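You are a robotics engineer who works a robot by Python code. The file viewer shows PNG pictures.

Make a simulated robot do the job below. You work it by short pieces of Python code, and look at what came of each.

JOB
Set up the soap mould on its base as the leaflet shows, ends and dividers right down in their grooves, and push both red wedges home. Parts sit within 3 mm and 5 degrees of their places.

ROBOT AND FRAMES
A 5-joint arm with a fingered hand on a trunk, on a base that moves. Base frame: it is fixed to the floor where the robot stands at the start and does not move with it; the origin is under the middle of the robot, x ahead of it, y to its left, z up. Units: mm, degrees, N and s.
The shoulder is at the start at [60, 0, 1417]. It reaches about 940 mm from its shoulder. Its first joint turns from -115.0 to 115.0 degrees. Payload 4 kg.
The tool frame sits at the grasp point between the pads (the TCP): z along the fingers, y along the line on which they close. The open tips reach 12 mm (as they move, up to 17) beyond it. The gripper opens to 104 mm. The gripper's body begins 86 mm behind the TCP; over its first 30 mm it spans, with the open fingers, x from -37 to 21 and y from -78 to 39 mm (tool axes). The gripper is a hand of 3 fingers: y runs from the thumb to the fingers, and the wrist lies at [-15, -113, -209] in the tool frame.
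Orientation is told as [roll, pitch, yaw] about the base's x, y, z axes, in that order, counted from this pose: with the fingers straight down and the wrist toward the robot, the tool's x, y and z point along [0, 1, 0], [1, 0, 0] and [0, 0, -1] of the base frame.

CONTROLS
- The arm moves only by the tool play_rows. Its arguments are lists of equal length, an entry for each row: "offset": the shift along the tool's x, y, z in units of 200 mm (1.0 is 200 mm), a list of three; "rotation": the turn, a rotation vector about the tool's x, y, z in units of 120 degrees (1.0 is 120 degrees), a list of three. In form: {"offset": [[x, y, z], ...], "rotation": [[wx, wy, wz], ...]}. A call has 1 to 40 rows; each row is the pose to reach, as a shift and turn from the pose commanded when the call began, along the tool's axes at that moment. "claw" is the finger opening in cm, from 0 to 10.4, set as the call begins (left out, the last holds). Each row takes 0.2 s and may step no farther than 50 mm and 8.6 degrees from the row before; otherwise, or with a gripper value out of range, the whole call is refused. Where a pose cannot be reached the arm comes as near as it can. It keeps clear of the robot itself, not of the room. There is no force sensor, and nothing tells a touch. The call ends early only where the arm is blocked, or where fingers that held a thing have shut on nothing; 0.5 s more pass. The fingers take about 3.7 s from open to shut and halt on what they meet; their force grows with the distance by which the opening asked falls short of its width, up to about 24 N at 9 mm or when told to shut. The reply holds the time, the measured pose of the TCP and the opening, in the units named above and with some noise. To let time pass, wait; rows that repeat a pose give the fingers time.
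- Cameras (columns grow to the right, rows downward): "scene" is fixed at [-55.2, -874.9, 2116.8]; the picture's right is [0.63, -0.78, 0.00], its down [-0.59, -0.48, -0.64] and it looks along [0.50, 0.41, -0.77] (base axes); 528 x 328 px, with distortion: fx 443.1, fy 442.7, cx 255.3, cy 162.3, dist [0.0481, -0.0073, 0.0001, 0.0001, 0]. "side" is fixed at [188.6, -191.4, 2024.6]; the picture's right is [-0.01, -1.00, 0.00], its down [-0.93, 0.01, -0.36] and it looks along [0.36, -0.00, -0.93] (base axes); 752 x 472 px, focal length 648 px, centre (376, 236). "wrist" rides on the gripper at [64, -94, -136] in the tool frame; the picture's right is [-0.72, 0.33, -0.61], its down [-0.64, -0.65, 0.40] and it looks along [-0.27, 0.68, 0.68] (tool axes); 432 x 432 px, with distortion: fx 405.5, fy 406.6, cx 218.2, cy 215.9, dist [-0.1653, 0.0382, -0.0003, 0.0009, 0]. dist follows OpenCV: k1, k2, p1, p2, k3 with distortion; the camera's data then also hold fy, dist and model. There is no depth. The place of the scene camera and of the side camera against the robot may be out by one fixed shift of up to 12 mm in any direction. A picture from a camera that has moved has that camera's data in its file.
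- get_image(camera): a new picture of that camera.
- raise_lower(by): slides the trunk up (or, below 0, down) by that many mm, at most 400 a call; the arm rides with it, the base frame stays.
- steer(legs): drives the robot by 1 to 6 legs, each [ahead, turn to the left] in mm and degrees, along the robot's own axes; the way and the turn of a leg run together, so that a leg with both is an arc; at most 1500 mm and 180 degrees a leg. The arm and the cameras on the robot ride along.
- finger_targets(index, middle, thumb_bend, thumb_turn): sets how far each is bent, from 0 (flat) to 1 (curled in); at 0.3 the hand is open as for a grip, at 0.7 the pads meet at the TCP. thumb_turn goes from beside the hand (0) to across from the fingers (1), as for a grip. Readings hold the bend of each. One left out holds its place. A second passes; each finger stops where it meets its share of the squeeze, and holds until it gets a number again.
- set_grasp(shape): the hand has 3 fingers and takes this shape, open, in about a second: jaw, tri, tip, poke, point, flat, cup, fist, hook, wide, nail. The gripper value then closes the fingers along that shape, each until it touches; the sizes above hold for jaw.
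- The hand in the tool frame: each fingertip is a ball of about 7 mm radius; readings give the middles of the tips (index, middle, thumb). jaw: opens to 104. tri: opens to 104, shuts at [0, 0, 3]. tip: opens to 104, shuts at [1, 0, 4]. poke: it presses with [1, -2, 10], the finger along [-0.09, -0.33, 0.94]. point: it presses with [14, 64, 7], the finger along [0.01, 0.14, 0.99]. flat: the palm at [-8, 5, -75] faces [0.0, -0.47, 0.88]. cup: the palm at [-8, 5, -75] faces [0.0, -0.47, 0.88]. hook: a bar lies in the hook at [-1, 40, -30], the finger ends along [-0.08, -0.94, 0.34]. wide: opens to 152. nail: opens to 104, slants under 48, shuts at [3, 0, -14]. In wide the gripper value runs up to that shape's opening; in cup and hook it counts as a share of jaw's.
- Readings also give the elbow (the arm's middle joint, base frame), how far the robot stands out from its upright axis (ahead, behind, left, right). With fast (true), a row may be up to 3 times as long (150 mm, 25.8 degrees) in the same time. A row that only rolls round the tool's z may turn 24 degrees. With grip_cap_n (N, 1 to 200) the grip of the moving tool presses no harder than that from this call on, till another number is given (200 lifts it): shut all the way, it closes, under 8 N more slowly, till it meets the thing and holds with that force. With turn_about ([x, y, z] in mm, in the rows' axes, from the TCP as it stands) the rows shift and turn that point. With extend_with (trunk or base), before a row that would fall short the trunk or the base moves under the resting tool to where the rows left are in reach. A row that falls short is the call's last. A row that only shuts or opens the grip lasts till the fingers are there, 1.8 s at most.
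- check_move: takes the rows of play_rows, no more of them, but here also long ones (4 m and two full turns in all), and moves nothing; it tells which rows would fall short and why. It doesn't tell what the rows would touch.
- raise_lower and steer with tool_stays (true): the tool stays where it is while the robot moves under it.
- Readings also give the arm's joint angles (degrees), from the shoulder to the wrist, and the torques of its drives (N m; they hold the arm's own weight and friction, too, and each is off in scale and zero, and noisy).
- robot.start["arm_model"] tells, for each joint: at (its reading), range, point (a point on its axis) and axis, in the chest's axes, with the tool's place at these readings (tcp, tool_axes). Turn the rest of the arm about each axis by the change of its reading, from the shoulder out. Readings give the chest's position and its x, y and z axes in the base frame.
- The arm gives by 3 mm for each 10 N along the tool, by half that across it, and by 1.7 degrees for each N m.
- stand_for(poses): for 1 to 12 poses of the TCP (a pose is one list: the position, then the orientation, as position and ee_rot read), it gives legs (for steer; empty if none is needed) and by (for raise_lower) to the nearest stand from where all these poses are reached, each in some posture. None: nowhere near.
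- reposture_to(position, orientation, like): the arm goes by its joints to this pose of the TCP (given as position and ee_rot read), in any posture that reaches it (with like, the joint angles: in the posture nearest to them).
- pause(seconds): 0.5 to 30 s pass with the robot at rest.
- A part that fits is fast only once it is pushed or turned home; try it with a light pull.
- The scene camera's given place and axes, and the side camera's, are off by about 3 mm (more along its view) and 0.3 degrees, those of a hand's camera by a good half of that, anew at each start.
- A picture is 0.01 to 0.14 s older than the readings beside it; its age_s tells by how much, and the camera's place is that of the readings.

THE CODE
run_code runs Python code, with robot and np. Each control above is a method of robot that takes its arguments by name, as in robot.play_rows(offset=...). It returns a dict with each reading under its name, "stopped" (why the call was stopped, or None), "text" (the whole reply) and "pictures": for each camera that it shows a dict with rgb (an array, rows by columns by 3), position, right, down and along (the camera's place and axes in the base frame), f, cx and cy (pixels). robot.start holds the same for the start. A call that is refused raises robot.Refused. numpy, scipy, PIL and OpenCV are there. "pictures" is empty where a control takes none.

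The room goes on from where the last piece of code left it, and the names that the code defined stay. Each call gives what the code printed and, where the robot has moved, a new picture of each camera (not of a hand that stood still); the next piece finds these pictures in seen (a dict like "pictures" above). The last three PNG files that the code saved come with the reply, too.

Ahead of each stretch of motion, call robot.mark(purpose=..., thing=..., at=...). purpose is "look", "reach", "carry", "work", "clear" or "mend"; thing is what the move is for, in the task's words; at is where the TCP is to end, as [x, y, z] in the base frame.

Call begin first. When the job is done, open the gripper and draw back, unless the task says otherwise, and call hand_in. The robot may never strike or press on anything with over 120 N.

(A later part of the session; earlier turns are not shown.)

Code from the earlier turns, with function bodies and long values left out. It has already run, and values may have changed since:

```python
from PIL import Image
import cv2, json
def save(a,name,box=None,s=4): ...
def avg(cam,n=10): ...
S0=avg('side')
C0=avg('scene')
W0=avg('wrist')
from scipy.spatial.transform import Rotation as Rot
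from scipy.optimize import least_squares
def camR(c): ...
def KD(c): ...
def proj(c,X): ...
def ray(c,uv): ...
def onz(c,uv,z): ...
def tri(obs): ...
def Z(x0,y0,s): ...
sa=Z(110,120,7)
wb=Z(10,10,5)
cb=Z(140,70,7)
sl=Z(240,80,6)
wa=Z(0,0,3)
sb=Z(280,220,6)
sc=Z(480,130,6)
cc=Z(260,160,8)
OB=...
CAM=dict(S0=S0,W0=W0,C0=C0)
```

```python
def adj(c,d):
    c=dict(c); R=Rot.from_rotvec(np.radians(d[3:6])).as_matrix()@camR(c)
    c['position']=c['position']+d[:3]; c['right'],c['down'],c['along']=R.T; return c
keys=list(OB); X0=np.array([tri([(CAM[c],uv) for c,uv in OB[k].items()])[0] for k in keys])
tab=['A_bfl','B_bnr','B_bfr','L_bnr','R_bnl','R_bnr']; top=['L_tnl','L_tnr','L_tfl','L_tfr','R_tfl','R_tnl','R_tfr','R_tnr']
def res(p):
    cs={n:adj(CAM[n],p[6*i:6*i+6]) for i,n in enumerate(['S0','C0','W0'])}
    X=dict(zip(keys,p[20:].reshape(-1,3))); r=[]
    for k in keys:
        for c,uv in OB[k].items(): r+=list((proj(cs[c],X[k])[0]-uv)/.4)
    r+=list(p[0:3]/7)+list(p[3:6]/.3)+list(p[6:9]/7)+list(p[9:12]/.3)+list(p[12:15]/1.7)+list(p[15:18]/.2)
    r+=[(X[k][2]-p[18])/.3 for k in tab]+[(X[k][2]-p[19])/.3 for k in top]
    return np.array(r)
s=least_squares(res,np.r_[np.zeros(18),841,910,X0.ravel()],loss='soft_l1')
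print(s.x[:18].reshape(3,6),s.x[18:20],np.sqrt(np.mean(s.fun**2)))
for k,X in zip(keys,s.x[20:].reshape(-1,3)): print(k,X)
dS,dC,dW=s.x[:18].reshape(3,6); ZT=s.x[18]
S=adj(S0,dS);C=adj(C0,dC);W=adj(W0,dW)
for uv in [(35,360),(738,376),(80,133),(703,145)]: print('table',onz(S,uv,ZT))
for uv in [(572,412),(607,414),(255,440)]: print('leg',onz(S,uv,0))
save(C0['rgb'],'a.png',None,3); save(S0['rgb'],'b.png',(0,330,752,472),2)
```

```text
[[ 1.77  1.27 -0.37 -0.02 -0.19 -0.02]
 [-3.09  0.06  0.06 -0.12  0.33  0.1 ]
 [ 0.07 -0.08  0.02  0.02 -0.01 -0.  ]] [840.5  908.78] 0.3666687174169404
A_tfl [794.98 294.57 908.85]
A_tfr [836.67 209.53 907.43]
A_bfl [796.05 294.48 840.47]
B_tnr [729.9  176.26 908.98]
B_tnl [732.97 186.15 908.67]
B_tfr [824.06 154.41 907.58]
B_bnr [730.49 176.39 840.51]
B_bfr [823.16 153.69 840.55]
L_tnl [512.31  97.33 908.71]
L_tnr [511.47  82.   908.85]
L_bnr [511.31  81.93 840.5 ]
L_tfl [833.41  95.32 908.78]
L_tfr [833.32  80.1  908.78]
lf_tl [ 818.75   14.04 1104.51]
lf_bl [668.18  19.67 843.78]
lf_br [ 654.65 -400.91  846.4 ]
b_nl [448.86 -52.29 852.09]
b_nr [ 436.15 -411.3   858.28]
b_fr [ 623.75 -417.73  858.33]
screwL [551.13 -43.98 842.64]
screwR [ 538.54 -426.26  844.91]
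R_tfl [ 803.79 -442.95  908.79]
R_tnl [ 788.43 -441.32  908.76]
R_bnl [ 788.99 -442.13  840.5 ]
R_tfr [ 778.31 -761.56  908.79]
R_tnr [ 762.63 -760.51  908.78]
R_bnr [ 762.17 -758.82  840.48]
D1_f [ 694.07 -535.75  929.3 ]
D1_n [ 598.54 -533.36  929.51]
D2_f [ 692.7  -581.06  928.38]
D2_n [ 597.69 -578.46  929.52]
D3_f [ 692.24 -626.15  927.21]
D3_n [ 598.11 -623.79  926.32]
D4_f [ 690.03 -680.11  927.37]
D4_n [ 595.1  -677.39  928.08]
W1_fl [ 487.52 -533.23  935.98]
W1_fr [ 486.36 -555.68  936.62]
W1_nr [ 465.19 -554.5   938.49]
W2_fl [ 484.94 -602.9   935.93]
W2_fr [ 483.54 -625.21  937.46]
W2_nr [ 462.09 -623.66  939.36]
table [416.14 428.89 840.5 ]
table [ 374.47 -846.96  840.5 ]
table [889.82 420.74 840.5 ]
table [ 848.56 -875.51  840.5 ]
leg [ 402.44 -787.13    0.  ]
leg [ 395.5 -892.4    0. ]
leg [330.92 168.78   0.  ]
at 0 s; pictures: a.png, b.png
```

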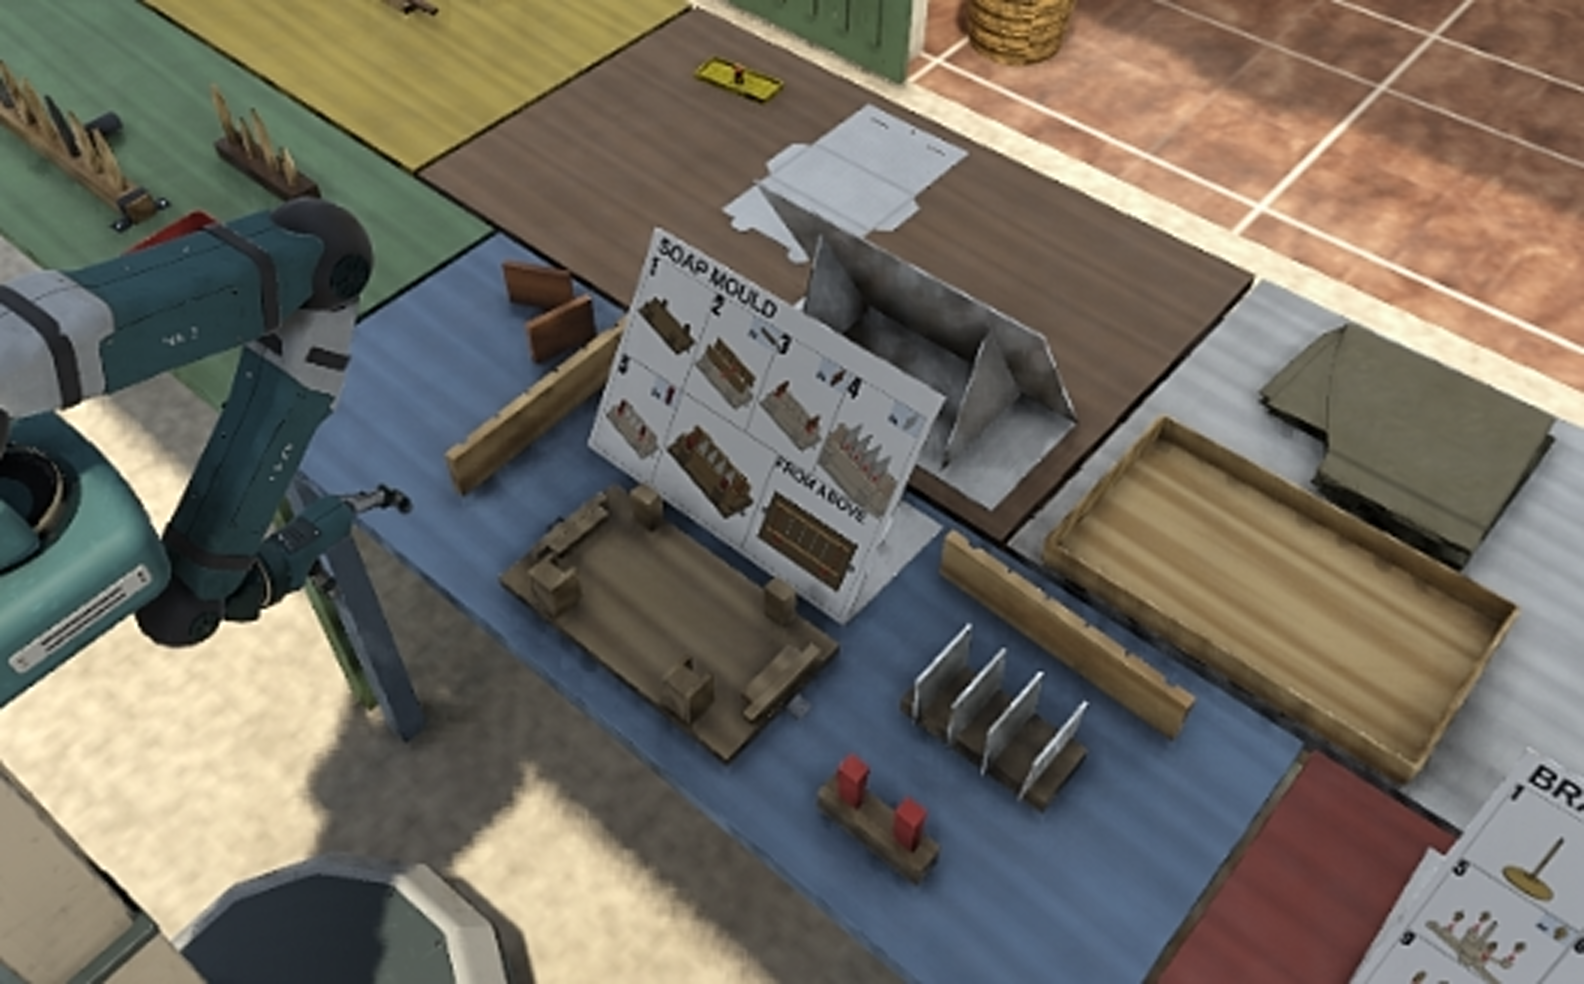

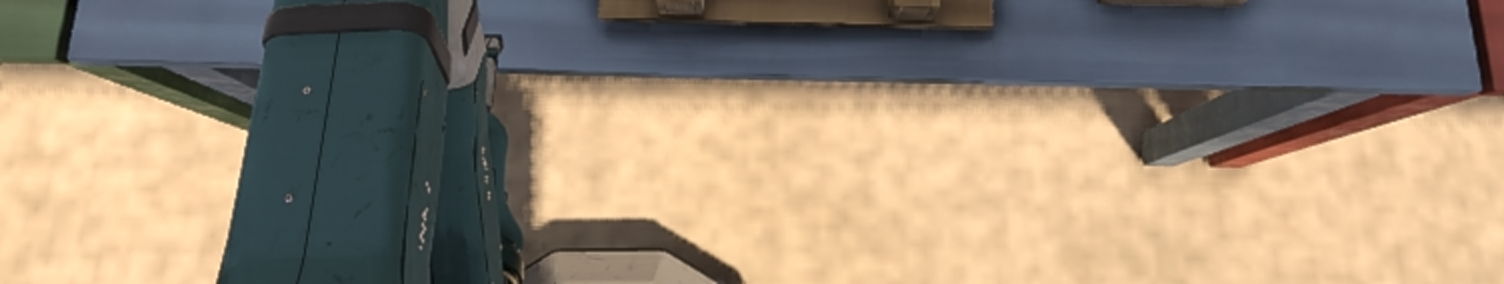

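```python
AM=robot.start['arm_model']
R00=np.array([[0,1,0],[1,0,0],[0,0,-1.]]).T
def e2R(e): return Rot.from_euler('xyz',e,degrees=True).as_matrix()@R00
def R2e(R): return Rot.from_matrix(R@R00.T).as_euler('xyz',degrees=True)
def Rz(a): return Rot.from_euler('z',a,degrees=True).as_matrix()
def rv(v): return Rot.from_rotvec(np.radians(v)).as_matrix()
def lg(R): return np.degrees(Rot.from_matrix(R).as_rotvec())
Rm=np.array(AM['tool_axes']).T
wT=Rm.T@(np.array(AM['point'][5])-AM['tcp']); aT=Rm.T@np.array(AM['axis'][6]); print(wT,aT)
st=robot.start
R=e2R(st['ee_rot']); print(lg(R.T@Rm))
camp=R.T@(W0['position']-st['position']); camRt=R.T@camR(W0); print(camp); print(camRt.T.round(4).tolist())
for a in [1,2,4,8,15]:
    r=robot.check_move(offset=[list(R.T@np.array([60,0,60])/200)],rotation=[list(R.T@np.array([0,0,a])/120)])
    print(a,r['text'])
print(r.keys())
print([m for m in dir(robot) if not m.startswith('_')])
```

```text
[ -15.07 -113.49 -209.22] [-0.   0.6  0.8]
[-0.14 -0.01 -0.04]
[  65.13  -94.39 -136.14]
[[-0.7182, 0.3247, -0.6154], [-0.6413, -0.6522, 0.4043], [-0.2701, 0.685, 0.6766]]
1 would fall short: row 1 (row 1: the arm can't take that pose from this posture; short by 21.0 mm and 1.0 degrees; no clear posture reaches the last pose from here; with extend_with the robot looks for a place from which the rows are in reach)
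fingertips at the last pose, as now bent (base frame): [[456.0, 35.0, 1041.0], [458.0, 18.0, 1039.0], [353.0, 28.0, 986.0]]
2 would fall short: row 1 (row 1: the arm can't take that pose from this posture; short by 53.0 mm and 2.0 degrees; no clear posture reaches the last pose from here; with extend_with the robot looks for a place from which the rows are in reach)
fingertips at the last pose, as now bent (base frame): [[456.0, 35.0, 1041.0], [458.0, 19.0, 1039.0], [353.0, 27.0, 986.0]]
4 would fall short: row 1 (row 1: joint 4 at its end (1 is at the shoulder); short by 64.0 mm and 4.0 degrees; no clear posture reaches the last pose from here; with extend_with the robot looks for a place from which the rows are in reach)
fingertips at the last pose, as now bent (base frame): [[456.0, 37.0, 1041.0], [459.0, 21.0, 1039.0], [353.0, 25.0, 986.0]]
8 would fall short: row 1 (row 1: joint 4 at its end (1 is at the shoulder); short by 75.0 mm and 7.0 degrees; no clear posture reaches the last pose from here; with extend_with the robot looks for a place from which the rows are in reach)
fingertips at the last pose, as now bent (base frame): [[455.0, 41.0, 1041.0], [459.0, 24.0, 1039.0], [353.0, 22.0, 986.0]]
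15 would fall short: row 1 (row 1: joint 4 at its end (1 is at the shoulder); short by 83.0 mm and 14.0 degrees; no clear posture reaches the last pose from here; with extend_with the robot looks for a place from which the rows are in reach)
fingertips at the last pose, as now bent (base frame): [[453.0, 47.0, 1041.0], [459.0, 31.0, 1039.0], [354.0, 16.0, 986.0]]
dict_keys(['stopped', 'text', 'would fall short', 'fingertips at the last pose, as now bent (base frame)', 'pictures'])
['Refused', 'start']
at 0 s; pictures: scene, wrist, side
```

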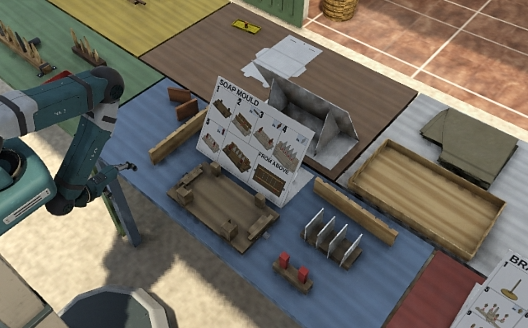

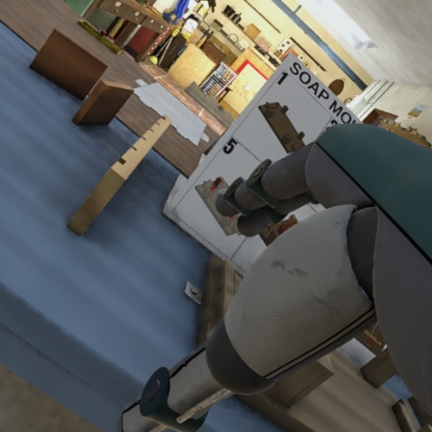

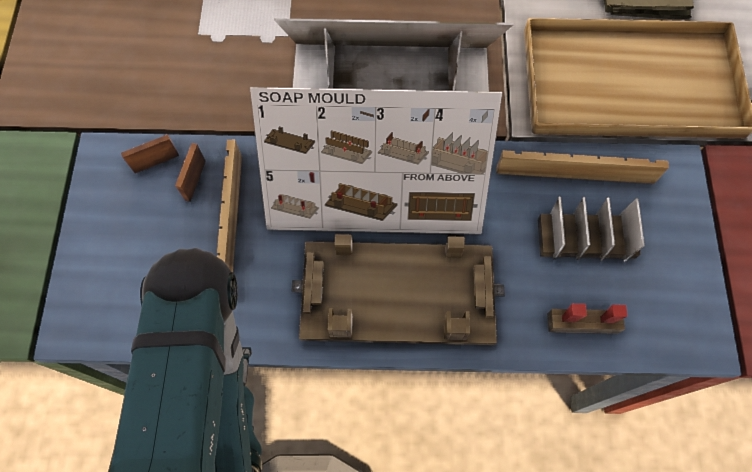

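```python
aT=aT/np.linalg.norm(aT)
def wrap(a): return (a+180)%360-180
def azerr(p,R,sh):
    w=p+R@wT; a=R@aT
    return wrap(np.degrees(np.arctan2(w[1]-sh[1],w[0]-sh[0])-np.arctan2(a[1],a[0])))
def feas(p,R,sh,axis=(0,0,1.)):
    axis=np.array(axis,float)
    s=least_squares(lambda t:[azerr(p,rv(axis*t[0])@R,sh)],[0.],xtol=1e-12)
    return rv(axis*s.x[0])@R,s.x[0]
p0=np.array(AM['tcp'])+[0,0,1417.]; u,_,v=np.linalg.svd(Rm); Rm=u@v
sh=np.array([60,0,1417.])
print(azerr(p0,Rm,sh),azerr(np.array(st['position']),e2R(st['ee_rot']),sh))
def grasp_R(ay,phi):
    # tool y horizontal at azimuth ay; phi>0 tilts the fingers toward the left of y (camera up)
    y=np.array([np.cos(np.radians(ay)),np.sin(np.radians(ay)),0]); l=np.cross([0,0,1],y)
    z=np.sin(np.radians(phi))*l-np.cos(np.radians(phi))*np.array([0,0,1.])
    return np.array([np.cross(y,z),y,z]).T
p=np.array([700,100,1050.]); Rf,t=feas(p,grasp_R(45,-45),sh); print(t)
for a in [-4,-2,-1,-.5,-.2,0,.2,.5,1,2,4]:
    R1=Rz(a)@Rf
    r=robot.check_move(offset=[list(Rm.T@(p-p0)/200)],rotation=[list(lg(Rm.T@R1)/120)])
    print(a,r['text'][:200].replace('\n',' | '))
print(r['text'], p+R1@np.array(st['fingertips'][0]),p+R1@np.array(st['fingertips'][2]))
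```

```text
-0.07111990563669224 -0.57472965585103
9.04505948760078
-4 would fall short: row 1 (row 1: the arm can't take that pose from this posture; short by 316.0 mm and 55.0 degrees; no clear posture reaches the last pose from here; with extend_with the robot looks f
-2 would fall short: row 1 (row 1: the arm can't take that pose from this posture; short by 176.0 mm and 31.0 degrees; no clear posture reaches the last pose from here; it does with the base -100.0 mm ah
-1 every row is in reach | fingertips at the last pose, as now bent (base frame): [[733.0, 148.0, 1044.0], [744.0, 141.0, 1055.0], [666.0, 52.0, 1049.0]]
-0.5 every row is in reach | fingertips at the last pose, as now bent (base frame): [[733.0, 148.0, 1044.0], [744.0, 141.0, 1055.0], [666.0, 52.0, 1049.0]]
-0.2 every row is in reach | fingertips at the last pose, as now bent (base frame): [[732.0, 148.0, 1044.0], [743.0, 142.0, 1055.0], [666.0, 52.0, 1049.0]]
0 every row is in reach | fingertips at the last pose, as now bent (base frame): [[732.0, 148.0, 1044.0], [743.0, 142.0, 1055.0], [666.0, 52.0, 1049.0]]
0.2 every row is in reach | fingertips at the last pose, as now bent (base frame): [[732.0, 148.0, 1044.0], [743.0, 142.0, 1055.0], [667.0, 51.0, 1049.0]]
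0.5 every row is in reach | fingertips at the last pose, as now bent (base frame): [[732.0, 149.0, 1044.0], [743.0, 142.0, 1055.0], [667.0, 51.0, 1049.0]]
1 every row is in reach | fingertips at the last pose, as now bent (base frame): [[731.0, 149.0, 1044.0], [742.0, 142.0, 1055.0], [667.0, 51.0, 1049.0]]
2 every row is in reach | fingertips at the last pose, as now bent (base frame): [[731.0, 149.0, 1044.0], [742.0, 143.0, 1055.0], [668.0, 50.0, 1049.0]]
4 would fall short: row 1 (row 1: the arm can't take that pose from this posture; short by 198.0 mm and 37.0 degrees; no clear posture reaches the last pose from here; it does with the base 200.0 mm ahe
would fall short: row 1 (row 1: the arm can't take that pose from this posture; short by 198.0 mm and 37.0 degrees; no clear posture reaches the last pose from here; it does with the base 200.0 mm ahead and 0.0 to the left; with extend_with the robot looks for a place from which the rows are in reach)
fingertips at the last pose, as now bent (base frame): [[729.0, 150.0, 1044.0], [740.0, 145.0, 1055.0], [670.0, 49.0, 1049.0]] [ 728.73  151.14 1043.64] [ 670.09   49.12 1048.59]
at 0 s; pictures: scene, wrist, side
```

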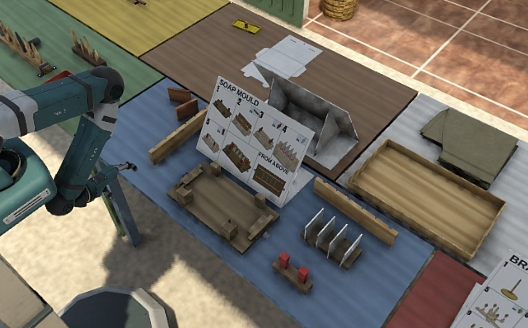

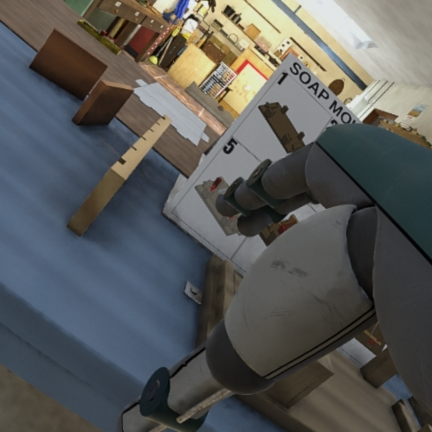

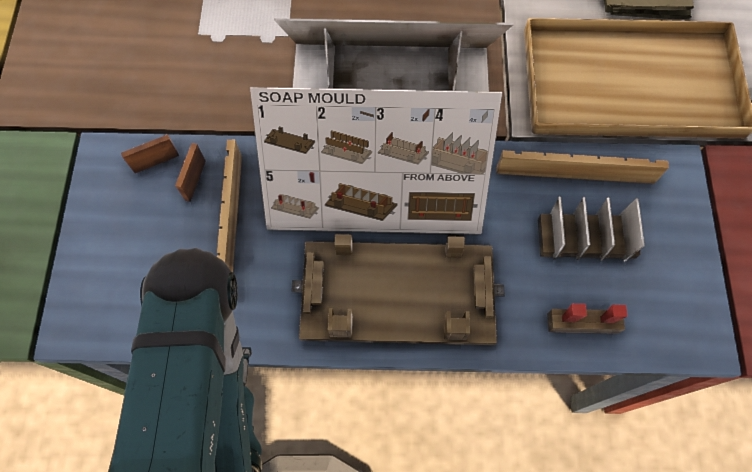

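```python
import time
def show(c,name,box=None,s=4,lines=(),pts=(),gain=1.0,gamma=1.0):
    a=c['rgb']
    if box is None: box=(0,0,a.shape[1],a.shape[0])
    a=a[box[1]:box[3],box[0]:box[2]]
    a=np.clip(255*(np.clip(cv2.resize(a.astype(np.float32),None,fx=s,fy=s,interpolation=cv2.INTER_CUBIC),0,255)/255*gain)**gamma,0,255).astype(np.uint8).copy()
    f=lambda X:((proj(c,X)-box[:2]+.5)*s-.5)
    for l in lines:
        X=np.linspace(l[0],l[1],12)
        Y=(X-c['position'])@camR(c); ok=(Y[:,2]>10)&(np.hypot(Y[:,0],Y[:,1])<1.1*Y[:,2])
        if ok.sum()>1: cv2.polylines(a,[np.round(f(X[ok])*16).astype(np.int32)],False,l[2] if len(l)>2 else (0,255,0),1,cv2.LINE_AA,4)
    for X in pts:
        q=f(X)[0]; cv2.circle(a,(int(q[0]),int(q[1])),3,(255,0,255),1)
    Image.fromarray(a).save(name)
show(C,'a.png',(160,155,230,225),16,gain=1.8)
show(C,'b.png',(212,185,290,260),16,gain=1.8)
show(S,'c.png',(430,228,512,352),11,gain=1.6)
```

```text
at 0 s; pictures: a.png, b.png, c.png
```

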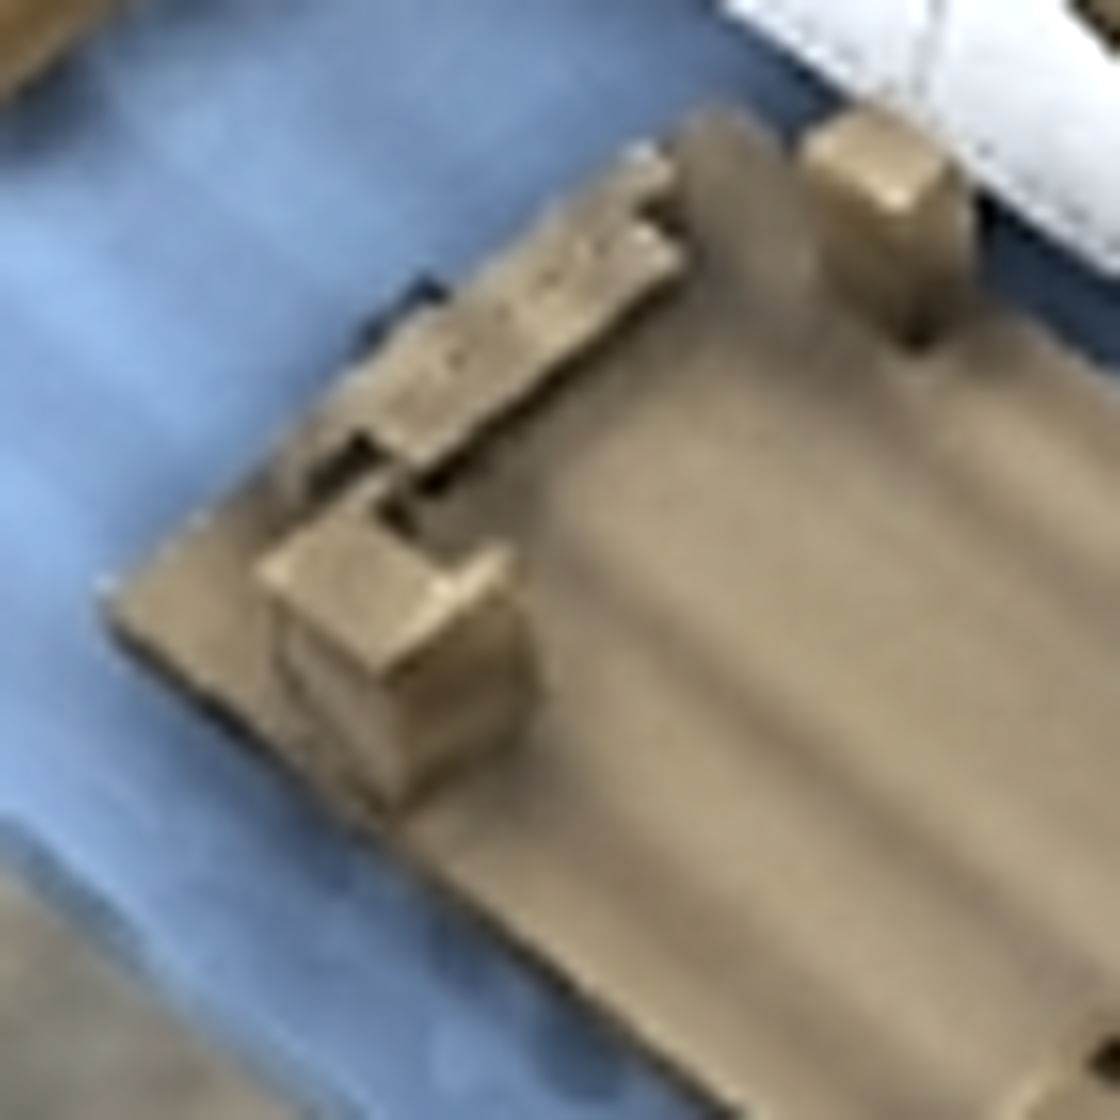

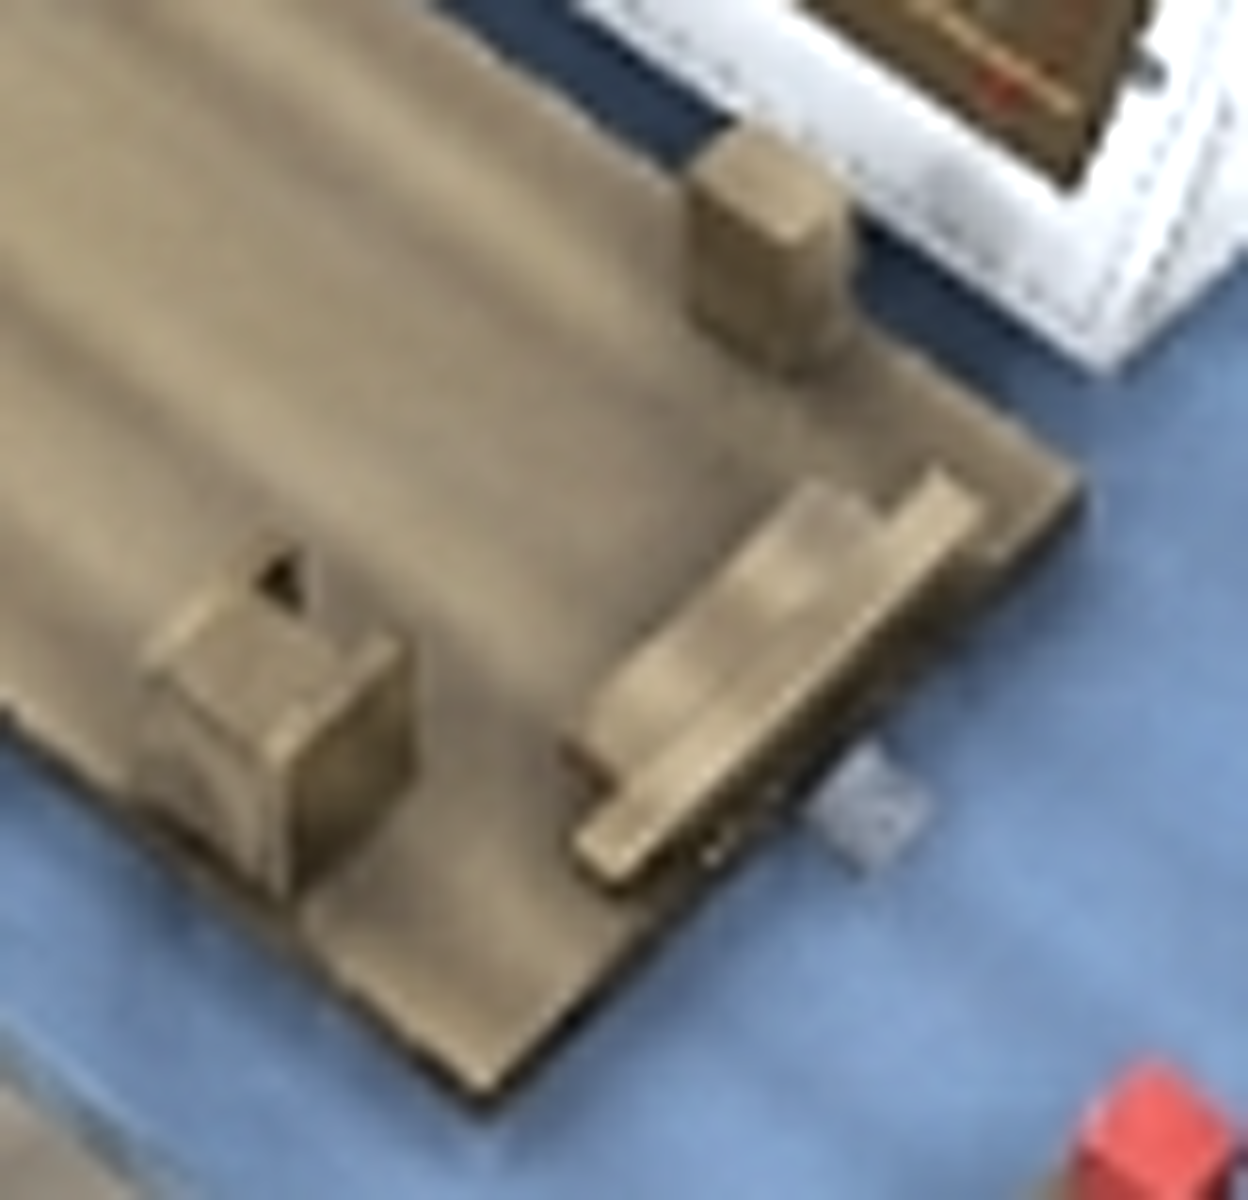

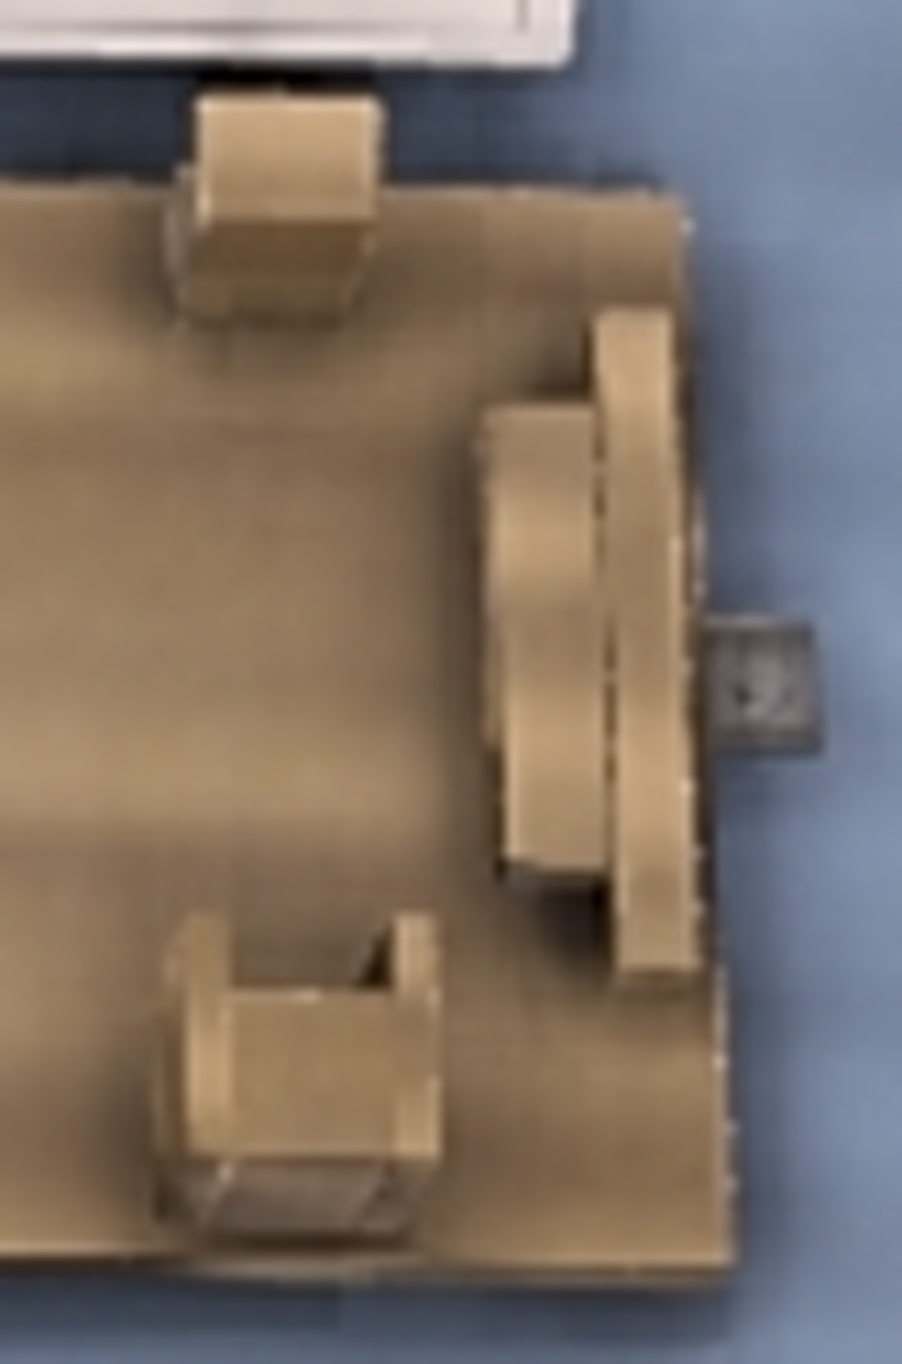

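```python
c1=Z(160,155,16);c2=Z(212,185,16);s3=Z(430,228,11)
OB2={'postR_nr':(s3(378,217),c2(793,240)),'postR_nl':(s3(200,215),c2(688,172)),'postR_fl':(s3(197,92),c2(748,118)),
'postL_nr':(sb(425,150),c1(893,207)),'postL_nl':(sb(330,149),c1(800,152)),
'barR_nr':(s3(697,970),c2(617,882)),'barR_nl':(s3(615,968),c2(573,848)),'barR_fl':(s3(594,310),c2(937,468)),'barR_fr':(s3(672,312),c2(985,505)),
'spR_fl':(s3(485,404),c2(810,478)),'spR_nl':(s3(505,860),c2(577,742)),
'spL_nr':(sb(248,499),c1(420,472)),'spL_fr':(sb(260,247),c1(688,260)),
'pkR_nr':(s3(441,1158),c2(280,772)),'pkR_fr':(s3(433,912),c2(410,650)),'pkR_nl':(s3(190,1153),c2(140,655)),
'pkL_nr':(sb(423,662),c1(382,668)),'pkL_fr':(sb(428,533),c1(515,558)),'pkL_nl':(sb(288,659),c1(255,572)),
'b_nr':(s3(735,1268),c2(485,1097)),'b_fr':(s3(685,200),c2(1083,482)),'b_nl':(sb(116,712),c1(105,605)),'b_fl':(sb(152,131),c1(722,97))}
for k,(a,b) in OB2.items():
    X,r=tri([(S,a),(C,b)]); print(k,X,Rz(1.9)@(X-[537,-235,0]),r)
```

```text
postR_nr [ 601.02 -355.51  912.88] [  67.98 -118.32  912.88] [ 0.04 -0.16 -0.24  0.19]
postR_nl [ 602.82 -326.33  909.47] [ 68.81 -89.1  909.47] [ 0.03 -0.11 -0.16  0.13]
postR_fl [ 624.67 -326.9   908.11] [ 90.67 -88.94 908.11] [-0.06  0.24  0.35 -0.29]
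postL_nr [ 606.64 -148.    915.79] [ 66.72  89.26 915.79] [-0.04  0.14  0.22 -0.17]
postL_nl [ 608.8  -118.72  911.03] [ 67.91 118.59 911.03] [-0.08  0.27  0.42 -0.32]
barR_nr [ 483.2  -406.98  868.65] [ -48.07 -173.67  868.65] [-0.02  0.06  0.08 -0.06]
barR_nl [ 484.56 -393.97  865.58] [ -47.14 -160.62  865.58] [ 0. -0. -0.  0.]
barR_fl [ 598.33 -397.45  872.36] [  66.68 -160.32  872.36] [ 0.   -0.01 -0.01  0.01]
barR_fr [ 597.76 -410.76  872.33] [  66.55 -173.65  872.33] [-0.01  0.03  0.05 -0.04]
spR_fl [ 581.87 -377.88  870.34] [  49.58 -141.32  870.34] [-0.05  0.16  0.23 -0.19]
spR_nl [ 504.36 -377.48  862.46] [ -27.9  -143.48  862.46] [ 0.04 -0.14 -0.21  0.15]
spL_nr [509.38 -92.85 873.34] [-32.32 141.15 873.34] [-0.04  0.11  0.19 -0.13]
spL_fr [592.07 -94.55 869.24] [ 50.38 142.2  869.24] [-0.05  0.16  0.26 -0.19]
pkR_nr [ 442.43 -356.23  910.55] [ -90.5  -124.3   910.55] [-0.03  0.1   0.15 -0.1 ]
pkR_fr [ 482.25 -357.47  908.93] [ -50.66 -124.22  908.93] [-0.13  0.45  0.68 -0.49]
pkR_nl [ 444.09 -316.69  909.88] [-90.15 -84.73 909.88] [ 0.02 -0.07 -0.11  0.08]
pkL_nr [ 449.12 -148.09  913.65] [-90.71  83.94 913.65] [ 0.   -0.01 -0.02  0.01]
pkL_fr [ 487.57 -149.32  913.11] [-52.24  84.   913.11] [-0.03  0.08  0.14 -0.09]
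pkL_nl [ 450.79 -108.77  911.72] [-90.34 123.31 911.72] [-0.01  0.02  0.03 -0.02]
b_nr [ 436.27 -412.14  854.11] [ -94.81 -180.39  854.11] [-0.03  0.1   0.14 -0.1 ]
b_fr [ 623.82 -417.5   856.89] [  92.82 -179.52  856.89] [-0.02  0.09  0.12 -0.1 ]
b_nl [448.7  -52.38 852.85] [-94.31 179.59 852.85] [-0.01  0.02  0.03 -0.02]
b_fl [637.43 -58.01 854.96] [ 94.5  180.23 854.96] [ 0.04 -0.12 -0.19  0.15]
at 0 s; pictures: none, as the robot has not moved
```

```python
from scipy.ndimage import map_coordinates, gaussian_filter
PAR=dict(bu=94.,bv=180.,bt=15.,pu0=68.,pu1=89.,pv=104.,pw=15.,ph=56.,ru0=-48.,ru1=67.,rv0=161.,rv1=173.5,rh=14.,su0=-30.5,su1=50.,sv0=142.,sv1=160.,
 ku0=-90.5,ku1=-51.5,ku2=-64.,kw0=13.,kw1=20.,kh=56.,sT=15.5,sL=320.,sH=69.,gd=6.,gE=130.,gEw=12.5,gP=52.,gw=5.,eL=95.,eT=10.,eH=69.,dL=95.,dT=3.,dH=80.)
def rect(a,b,c,d): return [(a,min(c,d)),(b,min(c,d)),(b,max(c,d)),(a,max(c,d))]
def geom(kind,P):
    # returns prisms [(poly,z0,z1)] for edges, and boxes for hiding
    g=type('G',(),P)
    if kind=='base':
        pr=[(rect(-g.bu,g.bu,-g.bv,g.bv),-g.bt,0)];bx=[]
        for s in (1,-1):
            pr+=[(rect(g.pu0,g.pu1,s*g.pv-g.pw,s*g.pv+g.pw),0,g.ph),(rect(g.ru0,g.ru1,s*g.rv0,s*g.rv1),0,g.rh),(rect(g.su0,g.su1,s*g.sv0,s*g.sv1),0,g.rh)]
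        bx=list(pr)
        for s in (1,-1):
            c=s*g.pv
            pr.append(([(g.ku0,c-g.kw1),(g.ku1,c-g.kw1),(g.ku1,c-g.kw0),(g.ku2,c-g.kw0),(g.ku2,c+g.kw0),(g.ku1,c+g.kw0),(g.ku1,c+g.kw1),(g.ku0,c+g.kw1)],0,g.kh))
            bx+=[(rect(g.ku0,g.ku1,c-g.kw1,c-g.kw0),0,g.kh),(rect(g.ku0,g.ku1,c+g.kw1,c+g.kw0),0,g.kh),(rect(g.ku0,g.ku2,c-g.kw1,c+g.kw1),0,g.kh)]
    elif kind=='side':
        t=g.sT/2;l=g.sL/2
        gs=[(-g.gE,g.gEw)]+[(k*g.gP,g.gw) for k in(-1.5,-.5,.5,1.5)]+[(g.gE,g.gEw)]
        po=[(-t,-l),(t,-l)];bx=[(rect(-t,t-g.gd,-l,l),0,g.sH)];y=-l
        for c,w in gs:
            po+=[(t,c-w/2),(t-g.gd,c-w/2),(t-g.gd,c+w/2),(t,c+w/2)];bx.append((rect(-t,t,y,c-w/2),0,g.sH));y=c+w/2
        po+=[(t,l),(-t,l)];bx.append((rect(-t,t,y,l),0,g.sH));pr=[(po,0,g.sH)]
    elif kind=='end': pr=bx=[(rect(-g.eL/2,g.eL/2,-g.eT/2,g.eT/2),0,g.eH)]
    elif kind=='div': pr=bx=[(rect(-g.dL/2,g.dL/2,-g.dT/2,g.dT/2),0,g.dH)]
    else: return XG[kind](g)
    E=[]
    for po,z0,z1 in pr:
        for i in range(len(po)):
            a,b=po[i],po[(i+1)%len(po)]
            E+=[[(*a,z1),(*b,z1)],[(*a,z0),(*b,z0)],[(*a,z0),(*a,z1)]]
    B=[[(*po[0],z0),(*po[2],z1)] for po,z0,z1 in bx]
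    return np.array(E,float),np.array(B,float)
XG={}
def poseR(q): return Rz(q[5])@Rot.from_euler('xy',q[3:5],degrees=True).as_matrix()
def R2q(R): 
    return Rot.from_matrix(R).as_euler('xyz',degrees=True)
KIND=lambda n:{'b':'base','L':'side','R':'side','A':'end','B':'end','D':'div','W':'wedge'}[n[0]]
POSE=dict(base=np.array([537,-235,855.,0,0,-1.9]),L=np.array([672.6,88.7,840.3,0,0,89.65]),R=np.array([783.3,-601.6,840.3,0,0,-4.6]),
 A=np.array([820.5,254.3,840.3,0,0,-63.9]),B=np.array([778,170.2,840.3,0,0,-13.3]),
 D1=np.array([646.3,-534.5,848,0,0,-1.9]),D2=np.array([645.2,-579.8,848,0,0,-1.9]),D3=np.array([645,-625,848,0,0,-1.9]),D4=np.array([642.5,-670,848,6,0,-1.9]))
def hidden(o,X,bodies,P,POSE):
    h=np.zeros(len(X),bool)
    for n in bodies:
        q=POSE[n];R=poseR(q);oo=(o-q[:3])@R;d=(X-o)@R;d=np.where(abs(d)<1e-9,1e-9,d)
        for lo,hi in geom(KIND(n),P)[1]:
            t1=(lo+.15-oo)/d;t2=(hi-.15-oo)/d
            a=np.minimum(t1,t2).max(1);b=np.maximum(t1,t2).min(1)
            h|=(a<b)&(a<1)&(b>0)
    return h
def samples(c,bodies,P,POSE,step=2.,mask=None,use=None,minsep=2.2):
    out=[]
    H,Wd=c['rgb'].shape[:2];Rc=camR(c)
    for n in bodies:
        q=POSE[n];E=geom(KIND(n),P)[0]@poseR(q).T+q[:3]
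        for i,(a,b) in enumerate(E):
            m=(a+b)/2-c['position'];L=np.linalg.norm(np.cross(b-a,m))/(m@m)*c['f']
            k=max(1,int((L-2)/step)); 
            if L<1.5: continue
            t=.5+(np.arange(k)-(k-1)/2)*step/L
            for tt in t: out.append((n,i,tt,a+(b-a)*tt,(b-a)/np.linalg.norm(b-a)))
    X=np.array([o[3] for o in out]);D=np.array([o[4] for o in out]);Y=(X-c['position'])@Rc
    ok=(Y[:,2]>20)&(np.hypot(Y[:,0],Y[:,1])<1.0*Y[:,2]); uv=proj(c,X)
    ok&=(uv[:,0]>3)&(uv[:,0]<Wd-4)&(uv[:,1]>3)&(uv[:,1]<H-4)&~hidden(c['position'],X,bodies,P,POSE)
    if mask is not None:
        ii=np.clip(np.round(np.nan_to_num(uv)),0,[Wd-1,H-1]).astype(int); ok&=~mask[ii[:,1],ii[:,0]]
    idx=np.where(ok)[0];uv=uv[idx];T=proj(c,X[idx]+D[idx]*.1)-uv;T/=np.linalg.norm(T,axis=1)[:,None];N=np.c_[-T[:,1],T[:,0]]
    nm=np.array([out[i][0] for i in idx]);ei=np.array([out[i][1] for i in idx]);tt=np.array([out[i][2] for i in idx])
    keep=np.ones(len(idx),bool)
    if minsep and len(idx):
        from scipy.spatial import cKDTree
        for i,j in cKDTree(uv).query_pairs(np.hypot(minsep,step/2+.1)):
            if (nm[i],ei[i])!=(nm[j],ei[j]) and abs(T[i]@T[j])>.9 and .25<abs((uv[i]-uv[j])@N[i])<minsep: keep[i]=keep[j]=False
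    if use is not None: keep&=np.isin(nm,use)
    return dict(n=nm[keep],e=ei[keep],t=tt[keep],uv=uv[keep],N=N[keep],T=T[keep])
def search(c,s,rng,thr=4):
    im=c['rgb'].astype(np.float32); ds=np.arange(-rng-1,rng+1.01,.25)
    pr=0
    for o in (-.8,0,.8):
        q=s['uv'][:,None]+s['N'][:,None]*ds[None,:,None]+s['T'][:,None]*o
        pr=pr+np.stack([map_coordinates(im[...,k],[q[...,1],q[...,0]],order=3,mode='nearest') for k in range(3)],-1)/3
    g=np.linalg.norm(pr[:,4:]-pr[:,:-4],axis=2)/1.7;d=ds[2:-2]
    pk=np.zeros_like(g,bool);pk[:,1:-1]=(g[:,1:-1]>=g[:,:-2])&(g[:,1:-1]>g[:,2:])
    sc_=np.where(pk&(abs(d)<=rng),g*np.exp(-.5*(d/(rng*.7))**2),0);j=np.clip(sc_.argmax(1),1,len(d)-2);I=np.arange(len(j))
    a,b,cc_=g[I,j-1],g[I,j],g[I,j+1];off=d[j]+.25*.5*(a-cc_)/np.minimum(a-2*b+cc_,-1e-6)
    ok=(sc_.max(1)>0)&(b>thr)
    s={k:v[ok] for k,v in s.items()};s['m']=s['uv']+s['N']*off[ok,None];s['w']=np.clip(b[ok]/15,0,1);return s
DC=dict(side=dS.copy(),scene=dC.copy(),mount=np.zeros(6))
def vcam(v,DC):
    c=v['c']
    if v['cam']=='wrist':
        R=camR(c);d=DC['mount'];c=adj(c,np.r_[R@d[:3],R@d[3:]])
        return adj(c,DC[v['id']]) if v['id'] in DC else c
    return adj(c,DC[v['cam']])
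def fit(views,free,rngs=(3,2,1.5),sig=.5,extra=None,verbose=True):
    # free: list of (store,key,index or None,prior mean or None,sigma)
    ST=dict(P=PAR,Q=POSE,C=DC)
    get=lambda f:ST[f[0]][f[1]] if f[2] is None else ST[f[0]][f[1]][f[2]]
    def put(x):
        for f,v in zip(free,x):
            if f[2] is None: ST[f[0]][f[1]]=float(v)
            else: ST[f[0]][f[1]][f[2]]=v
    x=np.array([get(f) for f in free],float);mu=np.array([x[i] if f[3] is None else f[3] for i,f in enumerate(free)]);sg=np.array([f[4] for f in free])
    for rng in rngs:
        SS=[]
        for v in views:
            c=vcam(v,DC);s=samples(c,v['bodies'],PAR,POSE,mask=v.get('mask'),use=v.get('use'),minsep=v.get('minsep',2.2))
            if len(s['n']): s=search(c,s,rng*v.get('rs',1))
            if len(s['n']):
                key=np.array([f'{a}{b}' for a,b in zip(s['n'],s['e'])]);u,inv,cnt=np.unique(key,return_inverse=True,return_counts=True)
                s['w']=s['w']/np.sqrt(1+cnt[inv]/8)
            SS.append(s);v['s']=s
        def raw(x):
            put(x);G={};r=[]
            for v,s in zip(views,SS):
                if not len(s['n']): r.append(np.zeros(0)); continue
                X=np.zeros((len(s['n']),3))
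                for n in set(s['n']):
                    if n not in G: G[n]=geom(KIND(n),PAR)[0]@poseR(POSE[n]).T+POSE[n][:3]
                    k=s['n']==n;E=G[n][s['e'][k]];X[k]=E[:,0]+(E[:,1]-E[:,0])*s['t'][k,None]
                r.append(((proj(vcam(v,DC),X)-s['m'])*s['N']).sum(1))
            return r
        w0=np.concatenate([s['w'] for s in SS if len(s['n'])])/sig
        for it in range(3):
            r0=np.concatenate(raw(x));w=w0/np.sqrt(1+(r0/(.3*rng if it else .8*rng))**2)
            F=lambda x:np.r_[np.concatenate(raw(x))*w,(x-mu)/sg,extra() if extra else []]
            f0=F(x);J=np.array([(F(x+np.eye(len(x))[i]*.01)-f0)/.01 for i in range(len(x))]).T
            x=x-np.linalg.lstsq(J,f0,rcond=None)[0]
        rr=raw(x)
    sd=np.sqrt(np.diag(np.linalg.inv(J.T@J)))
    if verbose:
        print('views',[(v['id'],len(r),round(float(np.median(abs(r))),2) if len(r) else None) for v,r in zip(views,rr)])
        seen_=[]
        print(' '.join(f'{f[1]}={x[i]:.2f}({sd[i]:.2f})' for i,f in enumerate(free) if f[0]=='P'))
        for f in free:
            if f[0]!='P' and f[1] not in seen_:
                seen_.append(f[1]);print(f[1],ST[f[0]][f[1]],'sd',np.array([sd[i] for i,g in enumerate(free) if g[1]==f[1]]))
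    return sd
def fQ(n,idx=range(6),sp=5,sr=3): return [('Q',n,i,None,sp if i<3 else sr) for i in idx]
def fP(ns,s=2): return [('P',n,None,None,s) for n in ns.split()]
def fC(n,sp,sr):
    DC.setdefault(n,np.zeros(6)); return [('C',n,i,0,sp if i<3 else sr) for i in range(6)]
def over(v,name,box=None,s=3,gain=1.3,gamma=.9,extra=()):
    c=vcam(v,DC);show(c,name,box,s,gain=gain,gamma=gamma,lines=extra);a=np.array(Image.open(name))
    if box is None: box=(0,0)
    sm=samples(c,v['bodies'],PAR,POSE,step=5/s,mask=v.get('mask'),minsep=0)
    for q in (sm['uv']-box[:2]+.5)*s-.5:
        cv2.circle(a,(int(round(q[0]*16)),int(round(q[1]*16))),8,(0,255,0),-1,cv2.LINE_AA,4)
    Image.fromarray(a).save(name)
def pmask(shape,polys):
    m=np.zeros(shape[:2],np.uint8)
    for p in polys: cv2.fillPoly(m,[np.array(p,np.int32)],1)
    return m>0
for n in ['L','R','A','B','D1','D2','D3','D4']: POSE[n+'_0']=POSE.pop(n)
B0=list(POSE)
vS0=dict(id='S0',cam='side',c=S0,bodies=B0,use=B0[:5],mask=pmask(S0['rgb'].shape,[[(135,275),(160,247),(195,243),(225,258),(245,280),(260,472),(100,472)]]))
vC0=dict(id='C0',cam='scene',c=C0,bodies=B0,use=B0[:5],mask=pmask(C0['rgb'].shape,[[(217,73),(193,148),(210,156),(260,120)]]))
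vW0=dict(id='W0',cam='wrist',c=W0,bodies=B0,use=B0[:5],mask=pmask(W0['rgb'].shape,[[(112,432),(118,405),(140,385),(160,362),(200,342),(222,312),(240,268),(262,240),(232,236),(210,205),(235,172),(268,155),(312,138),(335,120),(380,122),(432,145),(432,432),(405,400),(375,325),(275,392),(240,400),(205,432)]]))
def ontable(names):
    return lambda:[(POSE[n][2]-(POSE['base'][2]-PAR['bt']))/.1 for n in names]
free=fP('bu bv bt pu0 pu1 pv pw ph ru0 ru1 rv0 rv1 rh su0 su1 sv0 ku0 ku1 ku2 kw0 kw1 kh sT sL sH gd gE gEw gP eL eT eH')+fC('side',7,.3)+fC('scene',7,.3)+fC('mount',1.7,.2)+fC('W0',.4,.12)
for n in B0[:5]: free+=fQ(n,[0,1,2,5])
t=time.time();fit([vS0,vC0,vW0],free,rngs=(2,1.5,1.2),extra=ontable(B0[1:5]));print(time.time()-t)
over(vS0,'a.png',(280,130,700,360),4);over(vC0,'b.png',(140,80,410,305),5);over(vW0,'c.png')
```

```text
views [('S0', 909, 0.14), ('C0', 428, 0.1), ('W0', 587, 0.13)]
bu=94.86(0.38) bv=179.94(0.47) bt=16.59(0.44) pu0=68.72(0.48) pu1=89.80(0.55) pv=104.37(0.28) pw=14.45(0.26) ph=54.83(0.95) ru0=-47.81(1.10) ru1=67.55(0.61) rv0=161.04(0.55) rv1=173.78(0.47) rh=13.54(0.28) su0=-30.06(1.29) su1=50.75(0.53) sv0=142.96(0.58) ku0=-89.88(0.42) ku1=-50.80(0.52) ku2=-63.35(0.51) kw0=13.18(0.40) kw1=19.97(0.22) kh=55.07(0.36) sT=15.91(0.16) sL=320.41(0.92) sH=69.36(0.32) gd=5.90(0.25) gE=130.23(0.53) gEw=12.79(0.78) gP=52.04(0.30) eL=95.00(0.55) eT=11.41(0.31) eH=69.28(0.35)
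side [ 2.47  4.48 -0.27 -0.16 -0.14 -0.06] sd [3.16 2.66 2.86 0.11 0.15 0.13]
scene [-2.08 -0.24 -0.69 -0.1   0.37  0.1 ] sd [3.84 3.38 3.95 0.1  0.15 0.14]
mount [ 0.5  -0.09  0.16 -0.03 -0.07  0.09] sd [1.37 1.37 1.39 0.13 0.13 0.11]
W0 [ 0.01 -0.02  0.02  0.04  0.02  0.  ] sd [0.4  0.4  0.4  0.1  0.1  0.11]
base [ 536.56 -234.55  856.      0.      0.     -1.9 ] sd [1.51 1.48 1.46 0.14]
L_0 [672.16  88.92 839.41   0.     0.    89.66] sd [1.57 1.51 1.47 0.14]
R_0 [ 783.12 -601.44  839.41    0.      0.     -4.55] sd [2.16 2.09 1.47 0.17]
A_0 [819.74 254.31 839.41   0.     0.   -65.1 ] sd [1.87 1.81 1.48 0.66]
B_0 [778.02 170.31 839.41   0.     0.   -13.82] sd [1.77 1.68 1.47 0.29]
3.455017566680908
at 0 s; pictures: a.png, b.png, c.png
```

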